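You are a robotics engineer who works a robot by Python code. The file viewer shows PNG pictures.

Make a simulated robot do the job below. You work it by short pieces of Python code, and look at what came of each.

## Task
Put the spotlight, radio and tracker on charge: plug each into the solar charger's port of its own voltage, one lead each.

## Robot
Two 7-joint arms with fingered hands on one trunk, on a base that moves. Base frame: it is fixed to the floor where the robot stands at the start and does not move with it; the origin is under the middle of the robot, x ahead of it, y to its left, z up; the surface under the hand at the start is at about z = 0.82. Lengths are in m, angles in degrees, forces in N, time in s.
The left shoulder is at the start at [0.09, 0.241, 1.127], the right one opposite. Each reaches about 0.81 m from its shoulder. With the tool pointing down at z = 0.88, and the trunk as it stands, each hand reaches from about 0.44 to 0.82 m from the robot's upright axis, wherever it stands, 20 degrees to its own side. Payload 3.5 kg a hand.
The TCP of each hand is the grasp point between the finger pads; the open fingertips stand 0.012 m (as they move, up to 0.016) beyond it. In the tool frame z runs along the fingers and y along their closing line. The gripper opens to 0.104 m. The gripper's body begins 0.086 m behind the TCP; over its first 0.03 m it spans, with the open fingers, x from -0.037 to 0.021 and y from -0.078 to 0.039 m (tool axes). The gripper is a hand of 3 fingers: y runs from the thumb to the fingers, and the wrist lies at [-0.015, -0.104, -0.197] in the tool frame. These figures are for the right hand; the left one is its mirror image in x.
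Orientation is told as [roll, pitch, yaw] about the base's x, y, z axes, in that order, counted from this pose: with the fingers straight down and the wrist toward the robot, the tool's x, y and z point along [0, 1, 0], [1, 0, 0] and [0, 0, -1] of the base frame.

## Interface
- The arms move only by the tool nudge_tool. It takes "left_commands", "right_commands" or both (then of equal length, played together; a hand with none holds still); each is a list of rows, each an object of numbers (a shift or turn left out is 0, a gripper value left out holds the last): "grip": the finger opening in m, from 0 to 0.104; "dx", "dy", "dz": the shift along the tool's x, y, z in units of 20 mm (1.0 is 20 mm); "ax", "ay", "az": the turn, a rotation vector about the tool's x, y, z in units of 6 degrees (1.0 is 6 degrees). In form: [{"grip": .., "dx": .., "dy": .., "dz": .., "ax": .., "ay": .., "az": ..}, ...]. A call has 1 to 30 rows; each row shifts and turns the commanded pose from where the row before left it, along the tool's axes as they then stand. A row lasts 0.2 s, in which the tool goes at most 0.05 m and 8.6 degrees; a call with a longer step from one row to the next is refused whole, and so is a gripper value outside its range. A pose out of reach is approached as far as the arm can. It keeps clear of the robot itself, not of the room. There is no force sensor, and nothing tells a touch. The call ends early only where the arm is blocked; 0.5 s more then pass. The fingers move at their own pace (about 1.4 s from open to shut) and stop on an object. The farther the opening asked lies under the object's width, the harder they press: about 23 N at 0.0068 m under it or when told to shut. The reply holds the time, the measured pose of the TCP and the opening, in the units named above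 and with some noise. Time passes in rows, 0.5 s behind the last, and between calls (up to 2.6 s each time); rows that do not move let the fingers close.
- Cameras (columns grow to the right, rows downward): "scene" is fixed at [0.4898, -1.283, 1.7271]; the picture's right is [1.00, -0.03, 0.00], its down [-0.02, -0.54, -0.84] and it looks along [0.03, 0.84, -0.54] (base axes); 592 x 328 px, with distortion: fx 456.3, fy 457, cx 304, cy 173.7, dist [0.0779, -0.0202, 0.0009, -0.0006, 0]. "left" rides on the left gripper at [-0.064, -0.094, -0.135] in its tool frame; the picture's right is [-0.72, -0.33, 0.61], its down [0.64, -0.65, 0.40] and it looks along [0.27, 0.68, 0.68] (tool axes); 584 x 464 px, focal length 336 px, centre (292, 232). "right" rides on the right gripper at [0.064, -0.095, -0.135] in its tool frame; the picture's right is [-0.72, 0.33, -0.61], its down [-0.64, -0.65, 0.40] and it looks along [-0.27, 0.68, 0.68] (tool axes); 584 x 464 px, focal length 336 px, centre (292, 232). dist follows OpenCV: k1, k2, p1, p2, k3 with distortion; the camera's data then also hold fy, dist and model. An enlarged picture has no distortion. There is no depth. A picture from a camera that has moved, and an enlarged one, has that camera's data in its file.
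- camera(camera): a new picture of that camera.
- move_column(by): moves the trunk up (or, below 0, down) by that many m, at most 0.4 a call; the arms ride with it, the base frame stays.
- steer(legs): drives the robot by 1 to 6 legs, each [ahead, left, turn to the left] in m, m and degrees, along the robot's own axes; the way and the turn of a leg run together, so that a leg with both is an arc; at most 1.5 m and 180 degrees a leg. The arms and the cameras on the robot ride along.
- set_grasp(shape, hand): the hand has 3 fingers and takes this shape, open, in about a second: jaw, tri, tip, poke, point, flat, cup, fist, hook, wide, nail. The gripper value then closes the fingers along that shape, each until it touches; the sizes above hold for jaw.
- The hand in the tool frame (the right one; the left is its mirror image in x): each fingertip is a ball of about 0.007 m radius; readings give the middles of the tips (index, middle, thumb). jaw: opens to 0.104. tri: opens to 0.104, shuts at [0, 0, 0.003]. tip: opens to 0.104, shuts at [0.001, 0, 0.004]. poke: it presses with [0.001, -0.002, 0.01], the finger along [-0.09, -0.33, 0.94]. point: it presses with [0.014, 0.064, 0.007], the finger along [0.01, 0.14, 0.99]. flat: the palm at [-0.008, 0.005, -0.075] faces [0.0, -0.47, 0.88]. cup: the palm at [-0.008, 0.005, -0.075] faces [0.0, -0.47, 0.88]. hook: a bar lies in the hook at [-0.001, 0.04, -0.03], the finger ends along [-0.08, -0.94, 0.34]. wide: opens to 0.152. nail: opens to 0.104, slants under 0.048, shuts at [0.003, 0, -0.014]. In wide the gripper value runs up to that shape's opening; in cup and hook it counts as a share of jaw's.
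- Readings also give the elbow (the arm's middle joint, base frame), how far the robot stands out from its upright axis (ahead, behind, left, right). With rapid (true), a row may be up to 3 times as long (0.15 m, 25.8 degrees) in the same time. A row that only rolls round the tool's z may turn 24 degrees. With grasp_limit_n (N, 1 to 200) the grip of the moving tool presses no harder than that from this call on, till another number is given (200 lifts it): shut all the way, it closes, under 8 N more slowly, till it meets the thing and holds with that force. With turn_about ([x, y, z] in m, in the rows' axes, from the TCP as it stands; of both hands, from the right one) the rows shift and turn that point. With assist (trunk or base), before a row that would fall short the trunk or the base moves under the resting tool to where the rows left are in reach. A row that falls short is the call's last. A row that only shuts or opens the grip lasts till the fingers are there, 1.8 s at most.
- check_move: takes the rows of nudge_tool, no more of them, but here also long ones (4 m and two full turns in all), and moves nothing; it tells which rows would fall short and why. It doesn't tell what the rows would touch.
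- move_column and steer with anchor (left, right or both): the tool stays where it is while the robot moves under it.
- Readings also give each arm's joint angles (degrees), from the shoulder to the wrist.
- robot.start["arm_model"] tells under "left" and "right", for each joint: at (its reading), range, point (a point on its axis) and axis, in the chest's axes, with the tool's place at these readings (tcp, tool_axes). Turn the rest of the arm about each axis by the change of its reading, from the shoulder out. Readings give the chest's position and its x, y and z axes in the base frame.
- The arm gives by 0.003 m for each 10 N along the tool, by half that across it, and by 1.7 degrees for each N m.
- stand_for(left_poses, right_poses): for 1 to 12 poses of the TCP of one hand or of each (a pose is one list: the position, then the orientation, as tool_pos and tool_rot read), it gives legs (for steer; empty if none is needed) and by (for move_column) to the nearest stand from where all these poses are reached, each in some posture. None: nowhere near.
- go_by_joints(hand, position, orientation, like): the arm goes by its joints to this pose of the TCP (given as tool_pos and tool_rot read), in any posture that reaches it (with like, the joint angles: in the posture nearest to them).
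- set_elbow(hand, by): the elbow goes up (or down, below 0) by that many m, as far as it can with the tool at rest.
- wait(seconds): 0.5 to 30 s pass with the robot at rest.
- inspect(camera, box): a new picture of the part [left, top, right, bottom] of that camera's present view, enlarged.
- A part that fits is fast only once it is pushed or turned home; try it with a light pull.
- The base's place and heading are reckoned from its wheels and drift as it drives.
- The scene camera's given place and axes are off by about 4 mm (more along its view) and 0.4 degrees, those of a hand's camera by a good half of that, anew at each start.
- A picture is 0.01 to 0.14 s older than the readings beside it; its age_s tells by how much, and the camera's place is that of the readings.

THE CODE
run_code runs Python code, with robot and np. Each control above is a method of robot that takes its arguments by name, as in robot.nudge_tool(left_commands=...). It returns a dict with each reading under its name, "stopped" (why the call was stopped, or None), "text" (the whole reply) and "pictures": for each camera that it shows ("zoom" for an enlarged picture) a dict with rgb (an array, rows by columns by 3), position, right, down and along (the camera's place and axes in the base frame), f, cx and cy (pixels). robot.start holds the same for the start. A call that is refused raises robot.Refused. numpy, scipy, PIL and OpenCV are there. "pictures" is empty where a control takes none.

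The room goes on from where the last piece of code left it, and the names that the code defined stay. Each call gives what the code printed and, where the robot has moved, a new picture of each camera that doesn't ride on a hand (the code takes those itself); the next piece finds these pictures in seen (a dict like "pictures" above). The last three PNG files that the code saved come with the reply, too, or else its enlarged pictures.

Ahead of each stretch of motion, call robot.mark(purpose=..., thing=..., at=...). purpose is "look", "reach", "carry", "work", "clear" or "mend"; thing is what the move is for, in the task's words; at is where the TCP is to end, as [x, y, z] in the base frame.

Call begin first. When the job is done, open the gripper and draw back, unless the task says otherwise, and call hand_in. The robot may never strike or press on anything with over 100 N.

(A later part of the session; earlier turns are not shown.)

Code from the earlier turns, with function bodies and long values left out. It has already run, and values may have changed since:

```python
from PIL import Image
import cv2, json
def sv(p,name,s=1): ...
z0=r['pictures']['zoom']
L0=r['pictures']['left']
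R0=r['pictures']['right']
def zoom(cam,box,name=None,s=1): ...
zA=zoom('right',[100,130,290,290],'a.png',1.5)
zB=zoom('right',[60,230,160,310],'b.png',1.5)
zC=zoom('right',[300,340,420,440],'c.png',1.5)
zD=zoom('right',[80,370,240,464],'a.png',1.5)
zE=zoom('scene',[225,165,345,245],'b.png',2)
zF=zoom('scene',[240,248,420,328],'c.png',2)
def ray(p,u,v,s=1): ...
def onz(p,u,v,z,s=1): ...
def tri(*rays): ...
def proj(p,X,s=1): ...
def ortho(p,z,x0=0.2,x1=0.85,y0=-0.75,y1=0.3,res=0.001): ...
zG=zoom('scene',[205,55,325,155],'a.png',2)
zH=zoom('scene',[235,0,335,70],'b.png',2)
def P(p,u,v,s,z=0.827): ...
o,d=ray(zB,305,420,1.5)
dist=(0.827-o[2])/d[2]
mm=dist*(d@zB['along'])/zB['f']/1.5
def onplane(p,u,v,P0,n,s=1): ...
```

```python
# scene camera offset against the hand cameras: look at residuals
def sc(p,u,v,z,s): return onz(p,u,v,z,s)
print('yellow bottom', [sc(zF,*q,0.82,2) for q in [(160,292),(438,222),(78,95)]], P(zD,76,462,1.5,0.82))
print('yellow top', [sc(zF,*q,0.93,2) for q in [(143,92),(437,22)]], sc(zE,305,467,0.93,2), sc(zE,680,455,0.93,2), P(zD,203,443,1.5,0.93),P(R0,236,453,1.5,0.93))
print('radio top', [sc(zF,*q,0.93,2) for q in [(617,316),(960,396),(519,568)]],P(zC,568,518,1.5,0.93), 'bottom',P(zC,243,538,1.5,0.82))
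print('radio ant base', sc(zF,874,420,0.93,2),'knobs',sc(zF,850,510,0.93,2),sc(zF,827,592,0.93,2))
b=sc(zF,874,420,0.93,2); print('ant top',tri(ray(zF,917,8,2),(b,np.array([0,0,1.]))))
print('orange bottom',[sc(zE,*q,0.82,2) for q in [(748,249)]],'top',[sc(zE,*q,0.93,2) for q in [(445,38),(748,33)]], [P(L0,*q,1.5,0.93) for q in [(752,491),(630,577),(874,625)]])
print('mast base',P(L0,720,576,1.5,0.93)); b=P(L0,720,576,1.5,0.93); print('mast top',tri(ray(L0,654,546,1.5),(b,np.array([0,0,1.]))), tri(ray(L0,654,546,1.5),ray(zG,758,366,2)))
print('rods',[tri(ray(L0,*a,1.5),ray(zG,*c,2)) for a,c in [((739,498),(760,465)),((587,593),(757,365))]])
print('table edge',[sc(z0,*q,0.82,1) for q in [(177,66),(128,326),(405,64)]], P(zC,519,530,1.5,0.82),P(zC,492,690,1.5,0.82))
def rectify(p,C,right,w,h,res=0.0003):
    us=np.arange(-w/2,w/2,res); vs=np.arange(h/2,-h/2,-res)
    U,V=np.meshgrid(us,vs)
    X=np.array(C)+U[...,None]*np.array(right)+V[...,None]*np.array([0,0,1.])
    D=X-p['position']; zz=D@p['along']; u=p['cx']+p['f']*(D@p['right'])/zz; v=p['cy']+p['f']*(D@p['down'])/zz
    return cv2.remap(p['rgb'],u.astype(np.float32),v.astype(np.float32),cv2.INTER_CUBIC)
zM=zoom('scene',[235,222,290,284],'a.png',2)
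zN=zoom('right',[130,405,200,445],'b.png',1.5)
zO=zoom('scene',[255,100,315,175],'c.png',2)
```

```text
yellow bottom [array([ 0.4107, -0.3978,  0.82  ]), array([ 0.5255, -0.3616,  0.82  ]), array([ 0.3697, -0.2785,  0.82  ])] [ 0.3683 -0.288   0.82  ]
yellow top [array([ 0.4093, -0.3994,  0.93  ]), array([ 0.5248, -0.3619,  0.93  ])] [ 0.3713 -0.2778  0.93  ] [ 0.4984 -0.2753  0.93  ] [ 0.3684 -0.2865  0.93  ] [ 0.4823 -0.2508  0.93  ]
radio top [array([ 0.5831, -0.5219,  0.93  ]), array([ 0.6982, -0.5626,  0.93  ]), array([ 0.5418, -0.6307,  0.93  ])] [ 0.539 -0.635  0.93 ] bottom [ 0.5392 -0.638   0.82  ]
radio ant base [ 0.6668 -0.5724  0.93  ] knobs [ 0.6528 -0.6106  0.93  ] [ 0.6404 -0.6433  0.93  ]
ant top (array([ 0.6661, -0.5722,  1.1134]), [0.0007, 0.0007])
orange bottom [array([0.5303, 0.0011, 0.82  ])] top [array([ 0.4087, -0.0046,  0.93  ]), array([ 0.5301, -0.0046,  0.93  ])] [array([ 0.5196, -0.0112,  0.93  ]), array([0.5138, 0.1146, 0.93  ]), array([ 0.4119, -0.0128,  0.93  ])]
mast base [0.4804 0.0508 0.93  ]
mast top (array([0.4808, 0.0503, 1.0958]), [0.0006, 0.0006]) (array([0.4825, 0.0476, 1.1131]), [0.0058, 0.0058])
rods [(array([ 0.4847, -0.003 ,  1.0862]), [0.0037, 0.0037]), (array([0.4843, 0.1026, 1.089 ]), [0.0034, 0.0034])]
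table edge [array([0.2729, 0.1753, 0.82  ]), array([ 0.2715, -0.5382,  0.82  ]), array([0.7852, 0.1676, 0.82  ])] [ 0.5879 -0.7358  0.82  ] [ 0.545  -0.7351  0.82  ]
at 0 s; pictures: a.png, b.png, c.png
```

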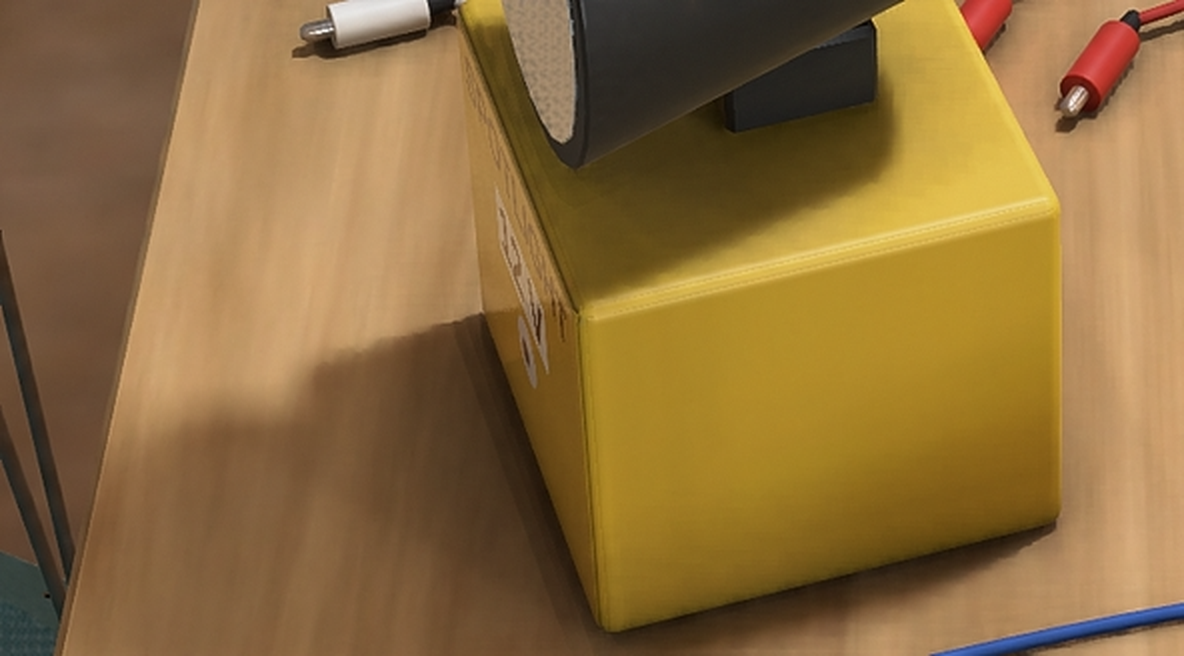

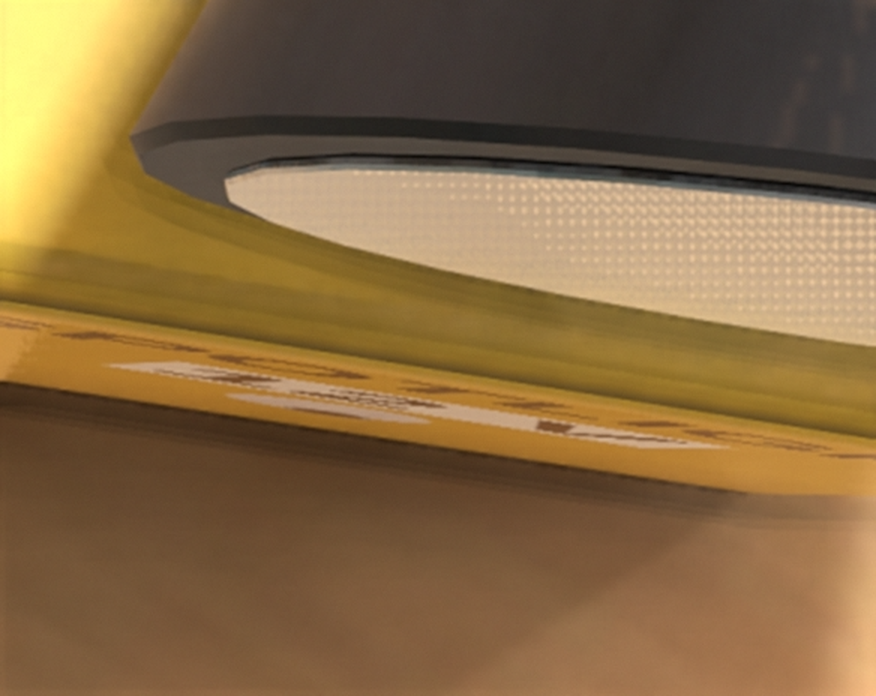

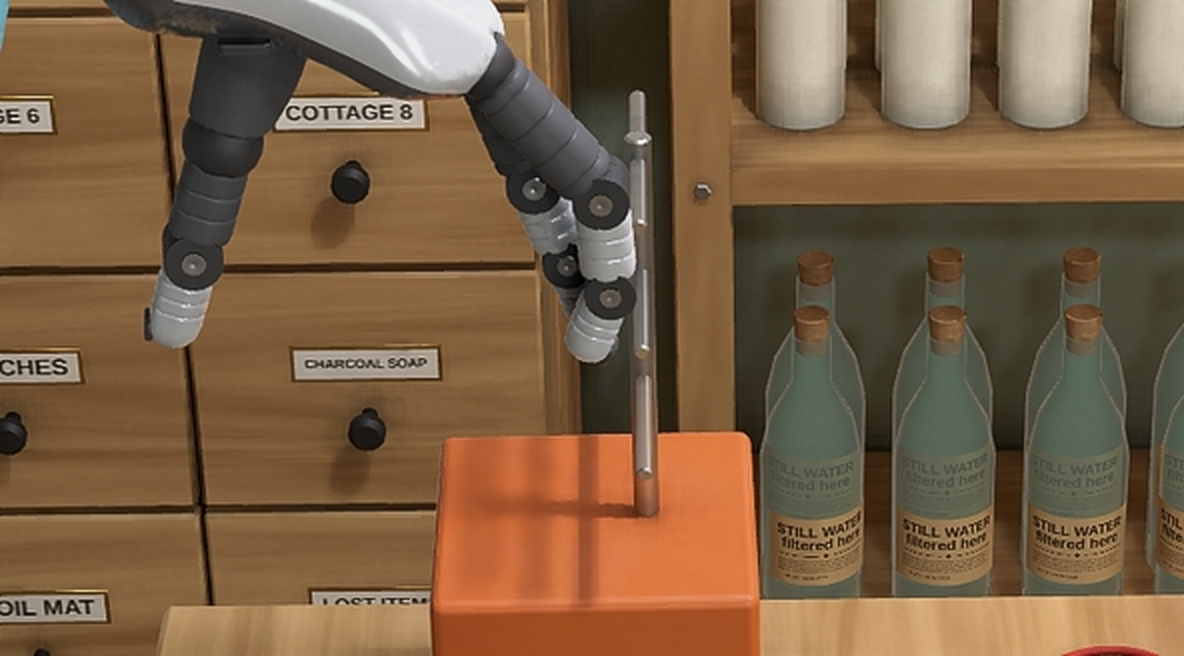

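```python
A=sc(zM,580,310,0.93,2); B=sc(zM,458,0,0.93,2); print(A,B, sc(zM,600,628,0.82,2), sc(zM,483,315,0.82,2))
A=np.array([0.4078,-0.3978,0.875]);B=np.array([0.3697,-0.279,0.875])
rr=(A-B)/np.linalg.norm(A-B)
im=rectify(zM,(A+B)/2,rr,0.15,0.13,0.00025); Image.fromarray(im).save('a.png')
print('socket',onplane(zM,527,352,A,np.cross(rr,[0,0,1]),2))
# lamp outline
print('lamp',tri(ray(zE,320,212,2),ray(zD,335,392,1.5)))
for q in [(320,212),(397,596),(655,233),(697,438)]: print([sc(zE,*q,z,2) for z in (0.98,1.0,1.02)])
for q in [(218,610),(310,452),(392,468)]: print([P(R0,*q,1.5,z) for z in (0.98,1.0,1.02)])
```

```text
[ 0.4086 -0.3984  0.93  ] [ 0.3712 -0.2781  0.93  ] [ 0.408  -0.3951  0.82  ] [ 0.371  -0.2775  0.82  ]
socket [ 0.3887 -0.3382  0.8618]
lamp (array([ 0.3752, -0.2759,  1.0316]), [0.0074, 0.0074])
[array([ 0.3743, -0.1983,  0.98  ]), array([ 0.3774, -0.2274,  1.    ]), array([ 0.3805, -0.2564,  1.02  ])]
[array([ 0.4109, -0.4044,  0.98  ]), array([ 0.413 , -0.4279,  1.    ]), array([ 0.4151, -0.4515,  1.02  ])]
[array([ 0.4912, -0.2148,  0.98  ]), array([ 0.4912, -0.2434,  1.    ]), array([ 0.4911, -0.272 ,  1.02  ])]
[array([ 0.5035, -0.3299,  0.98  ]), array([ 0.5031, -0.3554,  1.    ]), array([ 0.5027, -0.381 ,  1.02  ])]
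[array([ 0.3792, -0.2918,  0.98  ]), array([ 0.3757, -0.2868,  1.    ]), array([ 0.3722, -0.2818,  1.02  ])]
[array([ 0.4942, -0.2882,  0.98  ]), array([ 0.484 , -0.2834,  1.    ]), array([ 0.4739, -0.2787,  1.02  ])]
[array([ 0.5258, -0.3539,  0.98  ]), array([ 0.5138, -0.3453,  1.    ]), array([ 0.5018, -0.3367,  1.02  ])]
at 0 s; pictures: a.png
```

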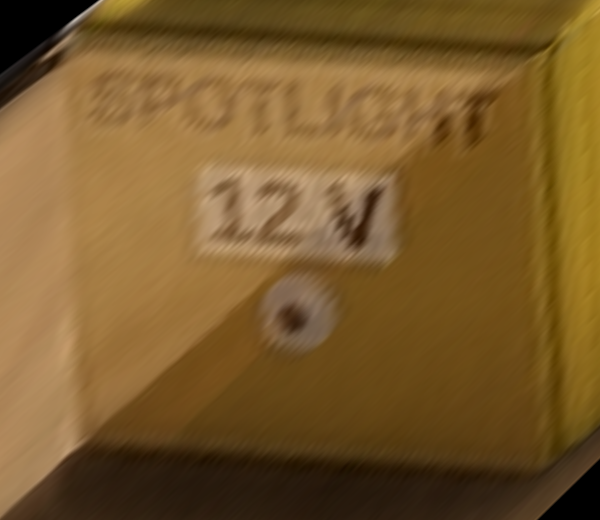

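```python
from scipy.spatial.transform import Rotation as Rot
R00=np.array([[0,1,0],[1,0,0],[0,0,-1.]]).T
def rpy2R(rpy): return Rot.from_euler('xyz',rpy,degrees=True).as_matrix()@R00
def R2rpy(R): return Rot.from_matrix(R@R00.T).as_euler('xyz',degrees=True)
AM=robot.start['arm_model']
def rotm(a,t):
    a=a/np.linalg.norm(a); K=np.array([[0,-a[2],a[1]],[a[2],0,-a[0]],[-a[1],a[0],0]]); return np.eye(3)+np.sin(t)*K+(1-np.cos(t))*K@K
AMn={h:dict(at=np.array(AM[h]['at']),pt=np.array(AM[h]['point']),ax=np.array(AM[h]['axis']),tcp=np.array(AM[h]['tcp']),R=np.array(AM[h]['tool_axes']).T,rg=np.array(AM[h]['range'])) for h in AM}
def fk(h,q,cp,cR):
    m=AMn[h]; R=cR.copy(); t=np.array(cp,float); pts=[];axs=[]
    for i in range(7):
        p=R@m['pt'][i]+t; a=R@m['ax'][i]; pts.append(p); axs.append(a/np.linalg.norm(a))
        Q=rotm(a,np.radians(q[i]-m['at'][i])); R=Q@R; t=Q@(t-p)+p
    return R@m['tcp']+t, R@m['R'], np.array(pts), np.array(axs)
S=robot.start
cp0=np.array(S['chest position']); cR0=np.array(S['chest axes']).T
for h in ('left','right'):
    p,R,pts,axs=fk(h,S[h+'_joint angles'],cp0,cR0); print(h,p,R2rpy(R)); print(pts); print('in tool',(pts[4:]-p)@R,axs[6]@R)
# grid in the tool's plane x=0 over the pictures
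def toolgrid(z,h,st,s=2,x=0):
    im=np.array(Image.fromarray(z['rgb']).resize((z['rgb'].shape[1]*s,z['rgb'].shape[0]*s),Image.LANCZOS))
    p=np.array(st[h+'_tool_pos']);R=rpy2R(st[h+'_tool_rot'])
    for y in np.arange(-0.2,0.1,0.02):
        for zz in np.arange(-0.26,0.03,0.02):
            u=proj(z,p+R@[x,y,zz],s); c=(255,0,0) if abs(y)<1e-6 or abs(zz)<1e-6 else ((255,255,0) if abs(y+0.1)<1e-6 or abs(zz+0.1)<1e-6 or abs(zz+0.2)<1e-6 else (0,255,0))
            cv2.circle(im,(int(u[0]),int(u[1])),3,c,-1)
    return im
zP=zoom('scene',[170,20,320,150]); Image.fromarray(toolgrid(zP,'right',S)).save('a.png')
Image.fromarray(toolgrid(zH,'left',S)).save('b.png')
zQ=zoom('scene',[40,0,330,328],'c.png',2)
```

```text
left [0.4921 0.0529 1.2802] [ 0.1105 -0.0125 -0.0244]
[[0.0895 0.1733 1.1264]
 [0.0895 0.2403 1.1264]
 [0.1646 0.2585 1.1736]
 [0.3367 0.2762 1.2978]
 [0.3692 0.2173 1.3629]
 [0.3876 0.0676 1.4774]
 [0.4207 0.0677 1.4334]]
in tool [[ 0.1645 -0.1229 -0.0824]
 [ 0.0151 -0.1045 -0.1972]
 [ 0.0151 -0.0713 -0.1533]] [-0.     -0.6018 -0.7986]
right [ 0.4128 -0.2699  1.1887] [-0.0196 -0.0012  0.0108]
[[ 0.0895 -0.1737  1.1264]
 [ 0.0895 -0.2407  1.1264]
 [ 0.1356 -0.3173  1.1405]
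 [ 0.2555 -0.4842  1.1967]
 [ 0.2852 -0.431   1.2676]
 [ 0.3084 -0.285   1.386 ]
 [ 0.3414 -0.285   1.3421]]
in tool [[-0.1611 -0.1276 -0.0789]
 [-0.0151 -0.1045 -0.1973]
 [-0.0151 -0.0714 -0.1534]] [-0.      0.6018  0.7986]
at 0 s; pictures: a.png, b.png, c.png
```

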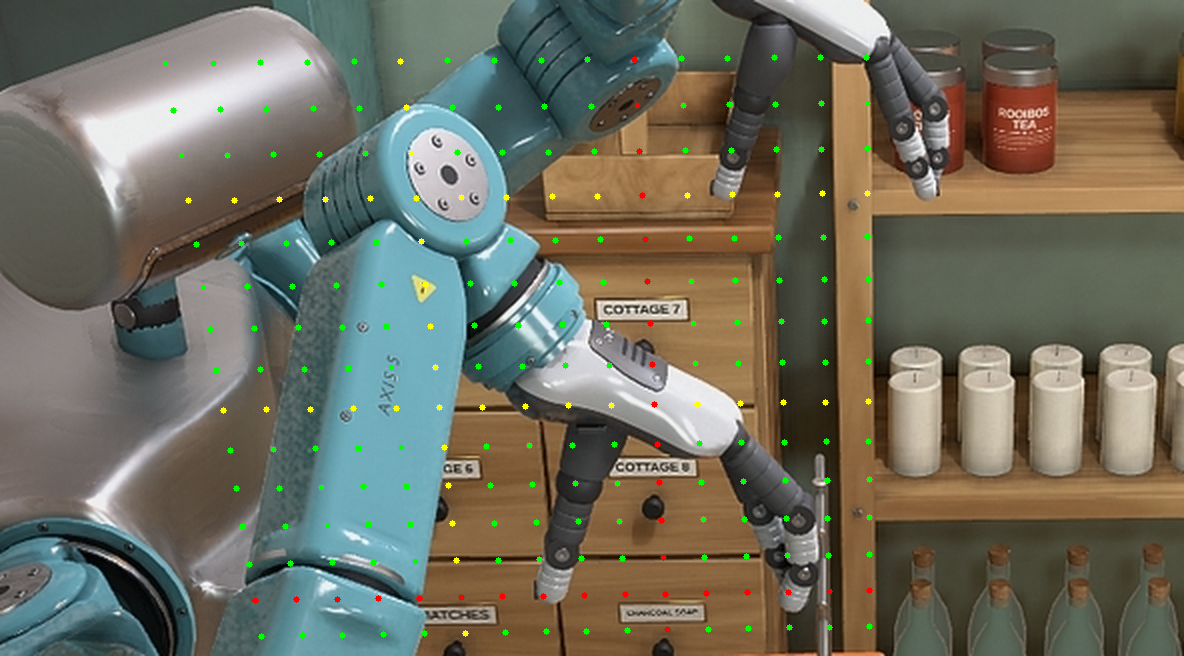

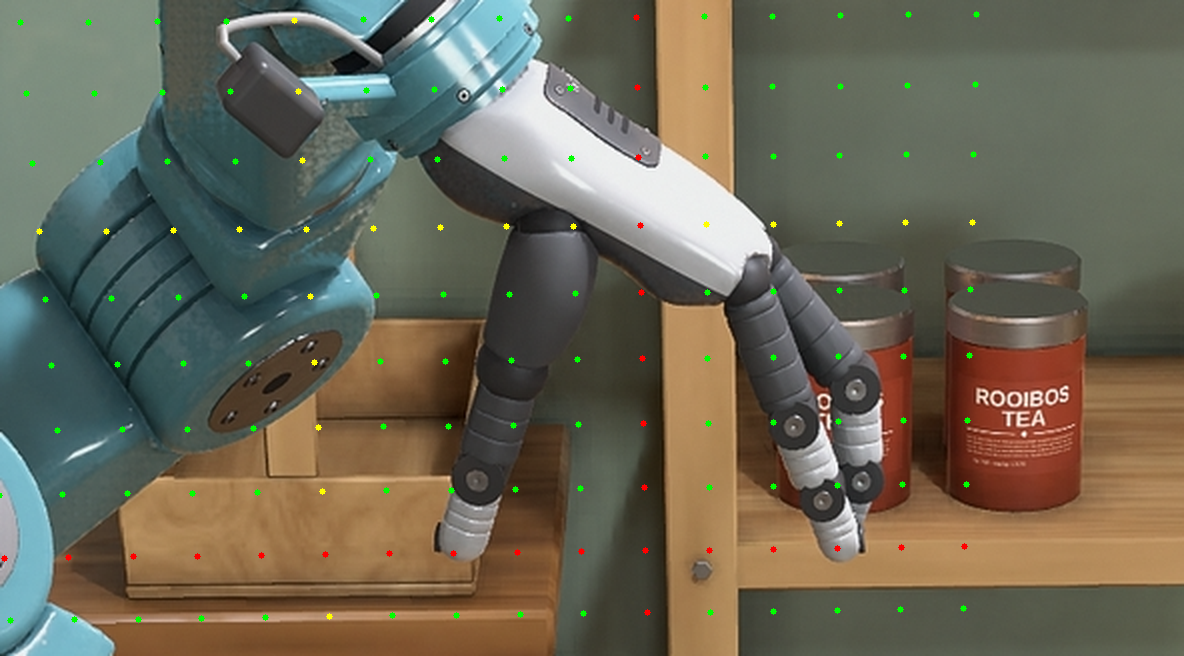

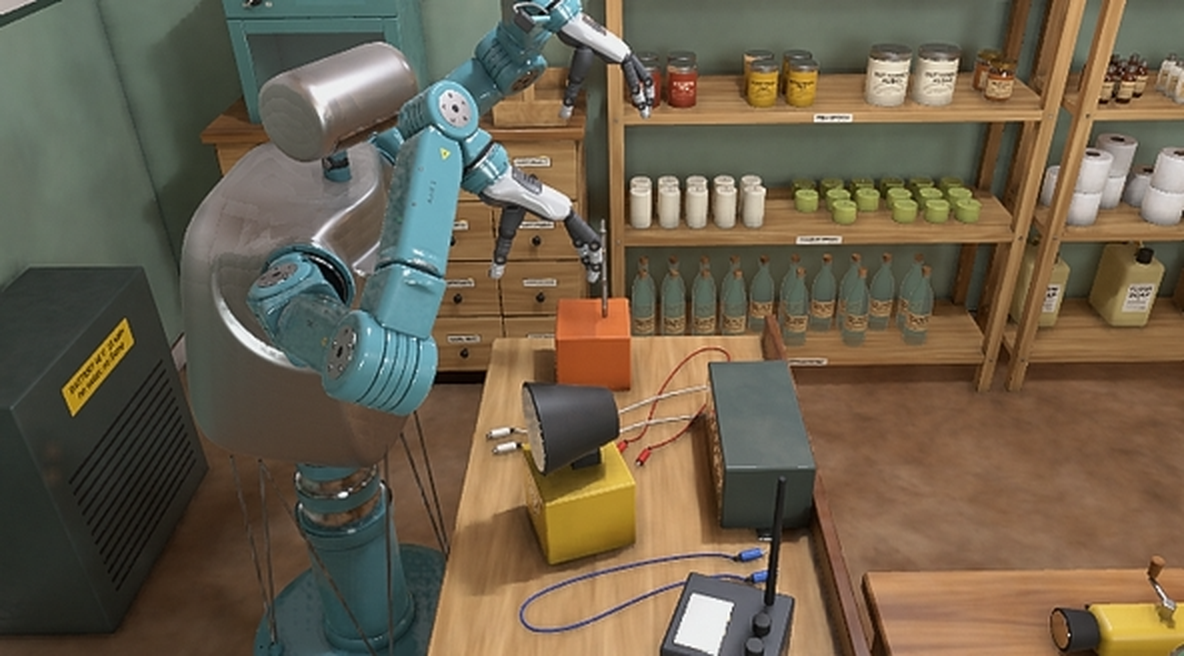

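```python
def az(a): a=np.radians(a); return np.array([np.cos(a),np.sin(a),0.])
UP=np.array([0,0,1.])
def sdbox(X,c,half,yaw):
    a=az(yaw); l=np.cross(UP,a); D=X-np.array(c); q=np.abs(np.stack([D@a,D@l,D[...,2]],-1))-np.array(half)
    return np.linalg.norm(np.maximum(q,0),axis=-1)+np.minimum(q.max(-1),0)
def sdcap(X,a,b,r):
    a=np.array(a);b=np.array(b);t=np.clip((X-a)@(b-a)/((b-a)@(b-a)),0,1); return np.linalg.norm(X-a-t[...,None]*(b-a),axis=-1)-r
def sdcone(X,a,b,ra,rb):
    a=np.array(a);b=np.array(b);L=np.linalg.norm(b-a);d=(b-a)/L; t=(X-a)@d; r=np.linalg.norm(X-a-t[...,None]*d,axis=-1)
    dr=r-(ra+(rb-ra)*np.clip(t/L,0,1)); dt=np.maximum(-t,t-L)
    return np.hypot(np.maximum(dr,0),np.maximum(dt,0))+np.minimum(np.maximum(dr,dt),0)
OB={
 'table':lambda X:sdbox(X,[0.525,-0.285,0.79],[0.255,0.45,0.03],0),
 'rail':lambda X:sdbox(X,[0.78,-0.285,0.84],[0.012,0.45,0.025],0),
 'charger':lambda X:sdbox(X,[0.702,-0.219,0.875],[0.06,0.128,0.055],0),
 'spot':lambda X:sdbox(X,[0.446,-0.326,0.875],[0.061,0.061,0.055],17.5),
 'lamp':lambda X:sdcone(X,[0.390,-0.343,1.0],[0.498,-0.309,1.0],0.062,0.04),
 'radio':lambda X:sdbox(X,[0.618,-0.601,0.875],[0.061,0.061,0.055],-20),
 'radio ant':lambda X:sdcap(X,[0.665,-0.577,0.93],[0.665,-0.577,1.113],0.006),
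 'knobs':lambda X:sdcap(X,[0.651,-0.615,0.94],[0.638,-0.648,0.94],0.012),
 'tracker':lambda X:sdbox(X,[0.462,0.05,0.875],[0.061,0.063,0.055],0),
 'tr ant':lambda X:sdbox(X,[0.481,0.05,1.045],[0.005,0.06,0.055],0),
}
def seg(a,b,ra,rb,n): return [list(np.array(a)+(np.array(b)-np.array(a))*t)+[ra+(rb-ra)*t] for t in np.linspace(0,1,n)]
def handsph(h,w=0.014):
    t=w/2+0.007
    s=seg([0,-t,0.003],[0,-0.03,-0.06],0.007,0.010,5)+seg([0,-0.03,-0.06],[0,-0.028,-0.09],0.010,0.014,3)
    s+=seg([0.002,t,0.003],[0.01,t+0.025,-0.04],0.007,0.009,4)+seg([0.01,t+0.025,-0.04],[0.011,0.03,-0.085],0.009,0.011,4)
    s+=seg([-0.012,t,0.003],[-0.017,t+0.03,-0.045],0.007,0.009,4)+seg([-0.017,t+0.03,-0.045],[-0.017,0.03,-0.09],0.009,0.011,4)
    for x in (-0.017,0.002): s+=seg([x,0.02,-0.095],[x,-0.04,-0.125],0.018,0.022,4)
    s+=[[-0.015,-0.06,-0.14,0.036],[-0.015,-0.08,-0.165,0.032],[-0.015,-0.104,-0.197,0.045],[0.067,-0.103,-0.143,0.022],[0.04,-0.085,-0.145,0.01],[0.06,-0.11,-0.165,0.012]]
    s=np.array(s)
    if h=='left': s[:,0]*=-1
    return s
def clear(X,r,skip=()):
    best=(9,None,None)
    for k,f in OB.items():
        if k in skip: continue
        d=f(X)-r; i=int(np.argmin(d))
        if d[i]<best[0]: best=(float(d[i]),k,i)
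    return best
def gripR(h,opt,phi,th,roll=0,pitch=0):
    a=az(phi); l=np.cross(UP,a); u=UP
    if pitch: Q=rotm(l,-np.radians(pitch)); a=Q@a; u=Q@u
    t=np.radians(th); z=a*np.sin(t)-u*np.cos(t); f=a*np.cos(t)+u*np.sin(t)
    sgn=1 if (h=='right')==(opt=='B') else -1
    x=sgn*f; y=np.cross(z,x)
    return rotm(a,np.radians(roll))@np.stack([x,y,z],1)
def handclear(h,p,R,w=0.014,skip=(),mins=0):
    s=handsph(h,w)[mins:]; return clear(s[:,:3]@R.T+p,s[:,3],skip)
PL=dict(W1=([0.317,-0.119],197),W2=([0.330,-0.155],197),R1=([0.5024,-0.1765],243),R2=([0.5386,-0.195],243),B1=([0.673,-0.404],12),B2=([0.684,-0.442],12))
SK=dict(p12=([0.642,-0.1266],0),p24=([0.642,-0.188],0),p5=([0.642,-0.2504],0),p9=([0.642,-0.313],0),spot=([0.387,-0.344],17.5),radio=([0.561,-0.58],-20),tracker=([0.401,0.05],0))
for nm,(c,phi) in PL.items():
    print(nm)
    for h in ('right','left'):
        for opt in 'AB':
            out=[]
            for th in (0,10,20,30,40,50,60):
                R=gripR(h,opt,phi,th); p=np.array(c+[0.83])-0.004*az(phi)
                d,k,i=handclear(h,p,R,0.03,('table',)); out.append('%4d %-7s'%(d*1000,k[:7]))
            print('  ',h[0],opt,' '.join(out))
for nm,(c,phi) in SK.items():
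    print(nm)
    for h in ('right','left'):
        for opt in 'AB':
            out=[]
            for th in (10,20,30,40,50):
                ok=[]
                for roll in range(-60,61,10):
                    R=gripR(h,opt,phi,th,roll); dd=[]
                    for b in (0.02,0.045):
                        p=np.array(c+[0.86])-b*az(phi); s=handsph(h,0.03); m=s[:,2]<-0.05
                        dd.append(clear(s[m,:3]@R.T+p,s[m,3])[0])
                    if min(dd)>0.012: ok.append(roll)
                out.append('%d:%s'%(th,(ok[0],ok[-1],len(ok)) if ok else '-'))
            print('  ',h[0],opt,' '.join(out))
print('battery',onz(zQ,122,630,0,2),onz(zQ,205,470,0,2))
```

```text
W1
   r A   41 tracker   15 tracker  -10 tracker  -31 tracker  -48 tracker  -57 tracker  -52 tracker
   r B   30 lamp      35 lamp      40 lamp      45 lamp      38 spot      37 spot      40 tracker
   l A   28 lamp      30 lamp      36 lamp      40 lamp      45 lamp      37 spot      38 spot   
   l B   66 tracker   42 tracker   19 tracker   -3 tracker  -18 tracker  -37 tracker  -59 tracker
W2
   r A   36 tracker   12 tracker   -7 tracker  -17 tracker  -21 tracker  -24 tracker  -33 tracker
   r B   -6 lamp      -1 lamp       2 lamp       7 lamp      11 spot      10 spot      22 spot   
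   l A   -7 lamp      -5 lamp      -1 lamp       3 lamp       8 lamp      10 spot      11 spot   
   l B   75 spot      57 tracker   38 tracker   18 tracker   -3 tracker  -29 tracker  -55 tracker
R1
   r A   41 spot      21 tracker   -4 tracker  -24 tracker  -36 tracker  -48 tracker  -50 tracker
   r B   51 charger   39 charger   26 charger   10 charger  -10 charger  -26 charger  -16 charger
   l A   23 charger    7 charger  -10 charger  -31 charger  -23 charger  -14 charger  -26 charger
   l B   55 spot      38 tr ant     6 tr ant   -23 tr ant   -26 tr ant   -29 tracker  -59 tracker
R2
   r A   40 spot      36 tracker   11 tracker   -5 tracker  -18 tracker  -26 tracker  -33 tracker
   r B   21 charger   10 charger   -2 charger  -18 charger  -33 charger  -40 charger  -46 charger
   l A   20 charger    7 charger  -10 charger  -31 charger  -41 charger  -33 charger  -39 charger
   l B   38 charger   35 charger   16 tr ant    -7 tr ant   -12 tr ant   -29 tracker  -39 tracker
B1
   r A   -5 charger   -3 charger  -10 radio     -8 radio      1 charger   -6 radio     -2 radio  
   r B    4 charger    7 charger   16 charger  -11 lamp     -38 lamp     -31 spot     -59 spot   
   l A    3 charger    4 charger    5 charger  -12 spot     -26 spot     -41 lamp     -45 spot   
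   l B    0 charger    2 charger    3 charger    5 charger   -6 radio     -3 radio      4 radio  
B2
   r A    6 radio a  -17 radio a  -24 radio a  -31 radio    -20 radio    -29 radio    -36 radio  
   r B   20 charger   22 charger   24 lamp      -1 lamp     -12 lamp     -29 spot     -44 spot   
   l A   16 charger   20 charger    7 spot     -12 spot     -17 spot     -18 spot     -33 spot   
   l B  -14 radio a  -26 radio a   -5 radio a  -16 radio    -31 radio    -33 radio    -23 radio  
p12
   r A 10:(-60, -30, 4) 20:(-60, 0, 7) 30:(-40, -10, 4) 40:(-50, -10, 5) 50:(-50, -20, 4)
   r B 10:- 20:(20, 60, 5) 30:(20, 60, 5) 40:(20, 50, 4) 50:(20, 50, 4)
   l A 10:- 20:(10, 60, 6) 30:(20, 50, 4) 40:(20, 60, 5) 50:(30, 50, 3)
   l B 10:(-60, -10, 6) 20:(-40, -10, 4) 30:(-50, -10, 5) 40:(-50, -10, 5) 50:(-50, -10, 5)
p24
   r A 10:- 20:(-60, -30, 4) 30:(-60, -30, 4) 40:(-60, -30, 4) 50:(-50, -50, 1)
   r B 10:- 20:(0, 40, 5) 30:(0, 40, 5) 40:(0, 40, 5) 50:(-10, 40, 6)
   l A 10:- 20:(-20, 50, 8) 30:(0, 40, 5) 40:(0, 40, 5) 50:(0, 40, 5)
   l B 10:- 20:(-60, -20, 5) 30:(-60, -30, 4) 40:(-50, -30, 3) 50:(-50, -40, 2)
p5
   r A 10:- 20:(-60, -50, 2) 30:(-60, -60, 1) 40:- 50:-
   r B 10:- 20:(-20, 20, 5) 30:(-30, 10, 5) 40:(-40, -10, 4) 50:(-40, -40, 1)
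   l A 10:- 20:(-30, 30, 7) 30:(-30, 20, 6) 40:(-30, 20, 6) 50:(-20, -20, 1)
   l B 10:- 20:(-60, -40, 3) 30:(-60, -40, 3) 40:(-50, -50, 1) 50:-
p9
   r A 10:- 20:(0, 20, 3) 30:- 40:- 50:-
   r B 10:(10, 60, 6) 20:(-20, 0, 3) 30:(-30, -30, 1) 40:- 50:-
   l A 10:- 20:(-40, 10, 6) 30:(-40, 0, 5) 40:(-30, -30, 1) 50:-
   l B 10:- 20:(-60, 10, 2) 30:- 40:- 50:-
spot
   r A 10:- 20:(-60, 40, 11) 30:(-60, 40, 11) 40:(-60, 30, 10) 50:(-50, 20, 8)
   r B 10:- 20:(-50, 0, 6) 30:(-50, 60, 12) 40:(-50, 50, 11) 50:(-50, 50, 11)
   l A 10:- 20:(-50, 60, 12) 30:(-60, 60, 13) 40:(-60, 60, 13) 50:(-60, 50, 12)
   l B 10:- 20:(0, 50, 6) 30:(-60, 50, 12) 40:(-50, 40, 10) 50:(-50, 40, 10)
radio
   r A 10:- 20:(-60, 40, 11) 30:(-60, 40, 11) 40:(-50, 30, 9) 50:(-50, 20, 8)
   r B 10:- 20:(0, 60, 7) 30:(10, 60, 6) 40:(20, 50, 4) 50:(30, 50, 3)
   l A 10:- 20:(0, 60, 7) 30:(0, 60, 7) 40:(20, 60, 5) 50:(30, 50, 3)
   l B 10:- 20:(-60, 50, 12) 30:(-60, 50, 12) 40:(-50, 40, 10) 50:(-50, 40, 10)
tracker
   r A 10:- 20:(-60, 40, 11) 30:(-60, 40, 11) 40:(-60, 40, 11) 50:(-50, 50, 11)
   r B 10:- 20:(-60, 60, 13) 30:(-50, 60, 12) 40:(-50, 50, 11) 50:(-40, 50, 10)
   l A 10:- 20:(-50, 60, 12) 30:(-40, 60, 11) 40:(-40, 60, 11) 50:(-50, 50, 11)
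   l B 10:- 20:(-60, 50, 12) 30:(-60, 50, 12) 40:(-50, 50, 11) 50:(-50, 40, 10)
battery [-0.6595  0.2278  0.    ] [-0.6713  0.8077 -0.    ]
at 0 s; pictures: none, as the robot has not moved
```

```python
def unit(v): v=np.array(v,float); return v/np.linalg.norm(v)
def sub1(w,p,q):
    p=p-w*(w@p); q=q-w*(w@q); return np.arctan2(w@np.cross(p,q),p@q)
def dec3(w1,w2,w3,R):
    p=w3; q=R@w3; c=w1@w2; cr=np.cross(w1,w2)
    al=(c*(w2@p)-w1@q)/(c*c-1); be=(c*(w1@q)-w2@p)/(c*c-1); g=(1-al*al-be*be-2*al*be*c)/(cr@cr)
    if g<0: return []
    out=[]
    for s in (1,-1):
        z=al*w1+be*w2+s*np.sqrt(g)*cr; t2=sub1(w2,p,z); t1=sub1(w1,z,q)
        R3=(rotm(w1,t1)@rotm(w2,t2)).T@R; v=unit(np.cross(w3,w2)); t3=sub1(w3,v,R3@v); out.append(np.degrees([t1,t2,t3]))
    return out
def wrap(a): return (a+180)%360-180
def ik(h,p,R,cp,cR,step=10):
    m=AMn[h]; ax=m['ax']/np.linalg.norm(m['ax'],axis=1)[:,None]; Sx=m['pt'][1]; W0=m['pt'][5]; E0=m['pt'][3]
    pc=cR.T@(np.array(p)-cp); Rc=cR.T@R; Q=Rc@m['R'].T; W=pc+Q@(W0-m['tcp']); d=np.linalg.norm(W-Sx)
    if 'tab' not in m:
        qs=np.arange(2,144.1,0.5); m['tab']=(qs,np.array([np.linalg.norm(E0+rotm(ax[3],np.radians(q-m['at'][3]))@(W0-E0)-Sx) for q in qs]))
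    qs,ds=m['tab']; i0=int(np.argmax(ds))
    if d>ds.max() or d<ds[-1]: return []
    q4=np.interp(d,ds[i0:][::-1],qs[i0:][::-1]); R4=rotm(ax[3],np.radians(q4-m['at'][3])); v0=unit(E0+R4@(W0-E0)-Sx); v=unit(W-Sx)
    cr=np.cross(v0,v); Ra=rotm(cr,np.arctan2(np.linalg.norm(cr),v0@v)); out=[]
    for sw in np.arange(0,360,step):
        Ru=rotm(v,np.radians(sw))@Ra
        for a in dec3(ax[0],ax[1],ax[2],Ru):
            qa=wrap(a+m['at'][:3])
            if np.any(qa<m['rg'][:3,0]) or np.any(qa>m['rg'][:3,1]): continue
            for b in dec3(ax[4],ax[5],ax[6],(Ru@R4).T@Q):
                qb=wrap(b+m['at'][4:]); q=np.r_[qa,q4,qb]
                mg=np.minimum(q-m['rg'][:,0],m['rg'][:,1]-q)
                if mg.min()>=0: out.append((q,mg.min(),cp+cR@(Sx+Ru@(E0-Sx)),cp+cR@W,cp+cR@Sx))
    return out
def chest(bx,by,hd,z,tilt=0):
    Rz=rotm(UP,np.radians(hd)); t=np.radians(tilt)
    return np.array([bx,by,0])+Rz@np.array([0.358*np.sin(t),0,z]), Rz@rotm(np.array([0,1.,0]),t)
def armclear(E,W,Sh,cp,cR):
    X=np.array([E+(W-E)*t for t in np.linspace(0,1,8)]+[Sh+(E-Sh)*t for t in np.linspace(0.4,0.9,4)])
    d=clear(X,0.05)
    Xc=(X[:9]-cp)@cR; Xc=np.vstack([Xc[:8],(X[-1:]-cp)@cR]); dt=(sdbox(Xc,[0,0,-0.1],[0.05,0.08,0.13],0)-0.07-0.05).min()
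    return min(d[0],dt)
def bestik(h,p,R,ch,step=15):
    b=None
    for q,mg,E,W,Sh in ik(h,p,R,*ch,step):
        c=armclear(E,W,Sh,*ch); s=min(mg,c*1000)
        if b is None or s>b[0]: b=(s,q,mg,c,E)
    return b
print([ (np.round(q),) for q,*_ in ik('right',S['right_tool_pos'],rpy2R(S['right_tool_rot']),cp0,cR0)][:5])
import time
def table(chs,items):
    for nm,h,p,R in items:
        out=[]
        for ch in chs:
            b=bestik(h,p,R,chest(*ch)); out.append('%4s'%('-' if b is None else int(b[0])))
        print('%-16s'%nm,' '.join(out))
chs=[(bx,by,0,z,0) for z in (1.14,1.25,1.35,1.45) for bx,by in ((0,0),(0,-0.2),(-0.12,0),(-0.12,-0.2),(0,-0.45))]
items=[]
for nm,(c,phi) in PL.items():
    for h in ('right','left'):
        for opt in 'AB': items.append((nm+' '+h[0]+opt,h,np.array(c+[0.83]),gripR(h,opt,phi,20)))
t0=time.time();print(chs);table(chs,items);print(time.time()-t0)
```

```text
[(array([ 24., 143.,  18., 120., 129., -57.,  38.]),), (array([  24.,  143.,   18.,  120.,  -51.,   57., -142.]),), (array([ 20., 135.,  26., 120., 122., -64.,  43.]),), (array([  20.,  135.,   26.,  120.,  -58.,   64., -137.]),), (array([ 14., 128.,  37., 120., 115., -72.,  48.]),)]
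[(0, 0, 0, 1.14, 0), (0, -0.2, 0, 1.14, 0), (-0.12, 0, 0, 1.14, 0), (-0.12, -0.2, 0, 1.14, 0), (0, -0.45, 0, 1.14, 0), (0, 0, 0, 1.25, 0), (0, -0.2, 0, 1.25, 0), (-0.12, 0, 0, 1.25, 0), (-0.12, -0.2, 0, 1.25, 0), (0, -0.45, 0, 1.25, 0), (0, 0, 0, 1.35, 0), (0, -0.2, 0, 1.35, 0), (-0.12, 0, 0, 1.35, 0), (-0.12, -0.2, 0, 1.35, 0), (0, -0.45, 0, 1.35, 0), (0, 0, 0, 1.45, 0), (0, -0.2, 0, 1.45, 0), (-0.12, 0, 0, 1.45, 0), (-0.12, -0.2, 0, 1.45, 0), (0, -0.45, 0, 1.45, 0)]
W1 rA              17    -   13    -    -   15    -   17    -    -   19    -    -    -    -    -    -    -    -    -
W1 rB               5    1   15    -    -   12    5   21    -    -   19    -    -    -    -    -    -    -    -    -
W1 lA               -   21    -    9   15    -   18    -    -   20    -   17    -    -   28    -    -    -    -   29
W1 lB              35   31   24   38   38   31   38   13   38   38   24   38    -   26   38    -   38    -    -    -
W2 rA              16    -   13    -    -   16    -   21    -    -   19    -    -    -    -   15    -    -    -    -
W2 rB             -17  -27   -3    -    -   -9  -17    -    -    -   -3  -11    -    -    -    -    -    -    -    -
W2 lA               -   -7    -    -   -7    -   -7    -    -   -7    -    -    -    -   -7    -    -    -    -   -7
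W2 lB              27   35   13   35   35   24   35    -   35   35   13   35    -    -   35    -   32    -    -    -
R1 rA              23    3   24    -    -   28    -    -    -    -   29    -    -    -    -    -    -    -    -    -
R1 rB               -    -    -    -    -    -    -    -    -    -    -    -    -    -    -    -    -    -    -    -
R1 lA               -    -    -    -    -    -    -    -    -    -    -    -    -    -    -    -    -    -    -    -
R1 lB               5    5    -    5    5    5    5    -    -    5    -    5    -    -    5    -    -    -    -    -
R2 rA              25    0    -    -    -   35    -    -    -    -   23    -    -    -    -    -    -    -    -    -
R2 rB               -    -    -    -    -    -    -    -    -    -    -    -    -    -    -    -    -    -    -    -
R2 lA               -    -    -    -    -    -    -    -    -    -    -    -    -    -    -    -    -    -    -    -
R2 lB              -5    9    -    -   14    -   13    -    -   14    -    -    -    -    -    -    -    -    -    -
B1 rA               -    -    -    -    -    -    -    -    -    -    -    -    -    -    -    -    -    -    -    -
B1 rB             -44  -45    -    -    -    -    -    -    -    -    -    -    -    -    -    -    -    -    -    -
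B1 lA               -    -    -    -    -    -    -    -    -    -    -    -    -    -    -    -    -    -    -    -
B1 lB               -    -    -    -    -    -    -    -    -    -    -    -    -    -    -    -    -    -    -    -
B2 rA               -    -    -    -    -    -    -    -    -    -    -    -    -    -    -    -    -    -    -    -
B2 rB               -    -    -    -    -    -    -    -    -    -    -    -    -    -    -    -    -    -    -    -
B2 lA               -    -    -    -    -    -    -    -    -    -    -    -    -    -    -    -    -    -    -    -
B2 lB               -    -    -    -    -    -    -    -    -    -    -    -    -    -    -    -    -    -    -    -
6.88729190826416
at 0 s; pictures: none, as the robot has not moved
```

```python
def brot(a,t):
    a=np.broadcast_to(a,t.shape+(3,)); return Rot.from_rotvec((a*t[...,None]).reshape(-1,3)).as_matrix().reshape(t.shape+(3,3))
def bsub1(w,p,q):
    p=p-(p@w)[...,None]*w; q=q-(q@w)[...,None]*w; return np.arctan2(np.cross(p,q)@w,(p*q).sum(-1))
def bdec3(w1,w2,w3,R,s):
    q=R@w3; c=w1@w2; cr=np.cross(w1,w2)
    al=(c*(w2@w3)-q@w1)/(c*c-1); be=(c*(q@w1)-w2@w3)/(c*c-1); g=np.maximum((1-al*al-be*be-2*al*be*c)/(cr@cr),0)
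    z=al[...,None]*w1+be[...,None]*w2+s*np.sqrt(g)[...,None]*cr; t2=bsub1(w2,np.broadcast_to(w3,z.shape),z); t1=bsub1(w1,z,q)
    v=unit(np.cross(w3,w2)); x=np.einsum('...ji,...j->...i',brot(w1,t1)@brot(w2,t2),R@v); t3=bsub1(w3,np.broadcast_to(v,x.shape),x)
    return np.degrees(np.stack([t1,t2,t3],-1))
def clearall(X):
    return np.min([f(X) for f in OB.values()],0)
def bik(h,p,R,CP,CR,step=15,full=False):
    m=AMn[h]; ax=m['ax']/np.linalg.norm(m['ax'],axis=1)[:,None]; Sx=m['pt'][1]; W0=m['pt'][5]; E0=m['pt'][3]
    N=len(CP); Q=np.einsum('nji,jk->nik',CR,R)@m['R'].T; W=np.einsum('nji,nj->ni',CR,np.array(p)-CP)+Q@(W0-m['tcp']); d=np.linalg.norm(W-Sx,axis=1)
    qs,ds=m['tab']; i0=int(np.argmax(ds)); ok=(d<ds.max()-0.008)&(d>ds[-1]); sc_=np.full(N,-99.); qq=np.zeros((N,7)); 
    if not ok.any(): return sc_,qq
    Q=Q[ok];W=W[ok];d=d[ok];cp=CP[ok];cR=CR[ok]
    q4=np.interp(d,ds[i0:][::-1],qs[i0:][::-1]); R4=brot(ax[3],np.radians(q4-m['at'][3])); v0=E0+R4@(W0-E0)-Sx; v0/=np.linalg.norm(v0,axis=1)[:,None]; v=(W-Sx)/d[:,None]
    cr=np.cross(v0,v); n=np.linalg.norm(cr,axis=1); Ra=brot(cr/n[:,None],np.arctan2(n,(v0*v).sum(1)))
    sw=np.radians(np.arange(0,360,step)); T=np.broadcast_to(sw,(len(d),len(sw)))
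    Ru=brot(v[:,None,:],T)@Ra[:,None]; Rw=np.swapaxes(Ru@R4[:,None],-1,-2)@Q[:,None]
    def mgn(q,sl): return np.minimum(q-m['rg'][sl,0],m['rg'][sl,1]-q).min(-1)
    qa=[wrap(bdec3(ax[0],ax[1],ax[2],Ru,s)+m['at'][:3]) for s in (1,-1)]; qb=[wrap(bdec3(ax[4],ax[5],ax[6],Rw,s)+m['at'][4:]) for s in (1,-1)]
    ma=[mgn(q,slice(0,3)) for q in qa]; mb=[mgn(q,slice(4,7)) for q in qb]
    qA=np.where((ma[0]>ma[1])[...,None],qa[0],qa[1]); qB=np.where((mb[0]>mb[1])[...,None],qb[0],qb[1])
    mg=np.minimum(np.minimum(np.maximum(*ma),np.maximum(*mb)),(144-q4)[:,None]+5)
    E=Sx+Ru@(E0-Sx); Wb=np.broadcast_to(W[:,None],E.shape)
    Xc=np.stack([E+(Wb-E)*t for t in np.linspace(0,0.85,6)]+[Sx+(E-Sx)*0.75],2)
    X=np.einsum('nij,nskj->nski',cR,Xc)+cp[:,None,None]
    c=np.minimum(clearall(X).min(-1)-0.047,(sdbox(Xc,[0,0,-0.1],[0.05,0.08,0.13],0)-0.12).min(-1)+0.01)
    s=np.minimum(mg,c*1000); s[mg<0]=-99; j=s.argmax(1); ar=np.arange(len(j))
    sc_[ok]=s[ar,j]; qq[ok]=np.c_[qA[ar,j],q4,qB[ar,j]]
    return sc_,qq
print('arm length',AMn['right']['tab'][1].max())
BX=[-0.2,-0.1,0,0.08];BY=np.round(np.arange(0.4,-0.81,-0.1),2);HD=[-40,-20,0,20,40];ZZ=[1.13,1.22,1.31,1.4]
ST=[(bx,by,hd,z,11.3 if z<1.14 else 0) for z in ZZ for hd in HD for bx in BX for by in BY]
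CP=np.array([chest(*s)[0] for s in ST]);CR=np.array([chest(*s)[1] for s in ST])
t0=time.time(); RES={}
for nm,(c,phi) in PL.items():
    for h in ('right','left'):
        for opt in 'AB':
            s,q=bik(h,np.array(c+[0.83]),gripR(h,opt,phi,20),CP,CR); RES[nm,h[0]+opt]=s; i=s.argmax()
            print(nm,h[0]+opt,(s>10).sum(),int(s[i]),ST[i],np.round(q[i]))
print(time.time()-t0)
```

```text
arm length 0.5828506041515561
W1 rA 313 54 (-0.2, np.float64(0.3), 40, 1.4, 0) [ 25.  64. -85.  53.  63. -60. 117.]
W1 rB 215 51 (0.08, np.float64(0.3), 20, 1.4, 0) [  5.  66. -66.  57. -47.  63.  53.]
W1 lA 331 52 (0, np.float64(-0.5), -40, 1.4, 0) [  -2.   73.  -70.   87. -110.   63.  -19.]
W1 lB 377 74 (0, np.float64(-0.4), -20, 1.4, 0) [ 11.  64. -67.  71. -35.  40.  82.]
W2 rA 330 64 (-0.2, np.float64(0.4), 40, 1.31, 0) [ 14.  80. -78.  51.  75. -50.  98.]
W2 rB 128 34 (0, np.float64(0.3), 40, 1.13, 11.3) [  -5.  112. -101.   83.   17.   74.    4.]
W2 lA 256 33 (0.08, np.float64(-0.4), -20, 1.4, 0) [  43.   45. -105.   91. -110.   82.   -2.]
W2 lB 354 74 (0, np.float64(-0.4), -20, 1.4, 0) [  9.  60. -59.  73. -48.  40.  93.]
R1 rA 282 61 (-0.2, np.float64(0.2), 40, 1.31, 0) [ 20.  59. -36.  45.  28. -53.  61.]
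R1 rB 75 44 (0.08, np.float64(0.1), 40, 1.4, 0) [ 35.  57. -96.  49. -55.  70.  45.]
R1 lA 78 45 (0.08, np.float64(-0.4), -40, 1.4, 0) [ 36.  60. -94.  59. -62.  69. -12.]
R1 lB 244 45 (0, np.float64(-0.7), 0, 1.13, 11.3) [ 74.  70. -74.  50. -47.  69. 124.]
R2 rA 245 60 (-0.1, np.float64(0.1), 40, 1.4, 0) [ 25.  52. -63.  49.  26. -54.  88.]
R2 rB 52 39 (0.08, np.float64(0.0), 40, 1.31, 0) [  57.   63. -107.   67.  -56.   75.   62.]
R2 lA 58 39 (0.08, np.float64(-0.3), -40, 1.4, 0) [  50.   42. -107.   44.  -53.   74.   -8.]
R2 lB 174 44 (-0.1, np.float64(-0.6), -40, 1.13, 11.3) [ -0. 102. -79.  51.  46.  68.  87.]
B1 rA 72 39 (0.08, np.float64(0.0), 0, 1.13, 11.3) [ 92.  51. -97.  45. -41.  75.  53.]
B1 rB 55 34 (0.08, np.float64(0.1), 40, 1.13, 11.3) [113.  45. 112. 101. -42. -41. -53.]
B1 lA 89 46 (0.08, np.float64(-0.3), -40, 1.31, 0) [ 52.  47. -88.  77.  32. -25.  19.]
B1 lB 75 45 (0.08, np.float64(-0.8), -40, 1.4, 0) [  3.  22.  37.  53. -28. -64. 122.]
B2 rA 14 11 (0, np.float64(-0.1), 40, 1.13, 11.3) [100.  56. 118.  49.  98. 102.   7.]
B2 rB 90 34 (0.08, np.float64(0.0), 40, 1.13, 11.3) [ 97.  28. 112. 110. -40. -50. -35.]
B2 lA 87 48 (0.08, np.float64(-0.3), -40, 1.22, 0) [ 65.  48. -91.  85.  44. -35.  15.]
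B2 lB 60 29 (0, np.float64(-0.7), -20, 1.22, 0) [ 51.   9.   6.  35. -41. -85. 121.]
2.531346082687378
at 0 s; pictures: none, as the robot has not moved
```

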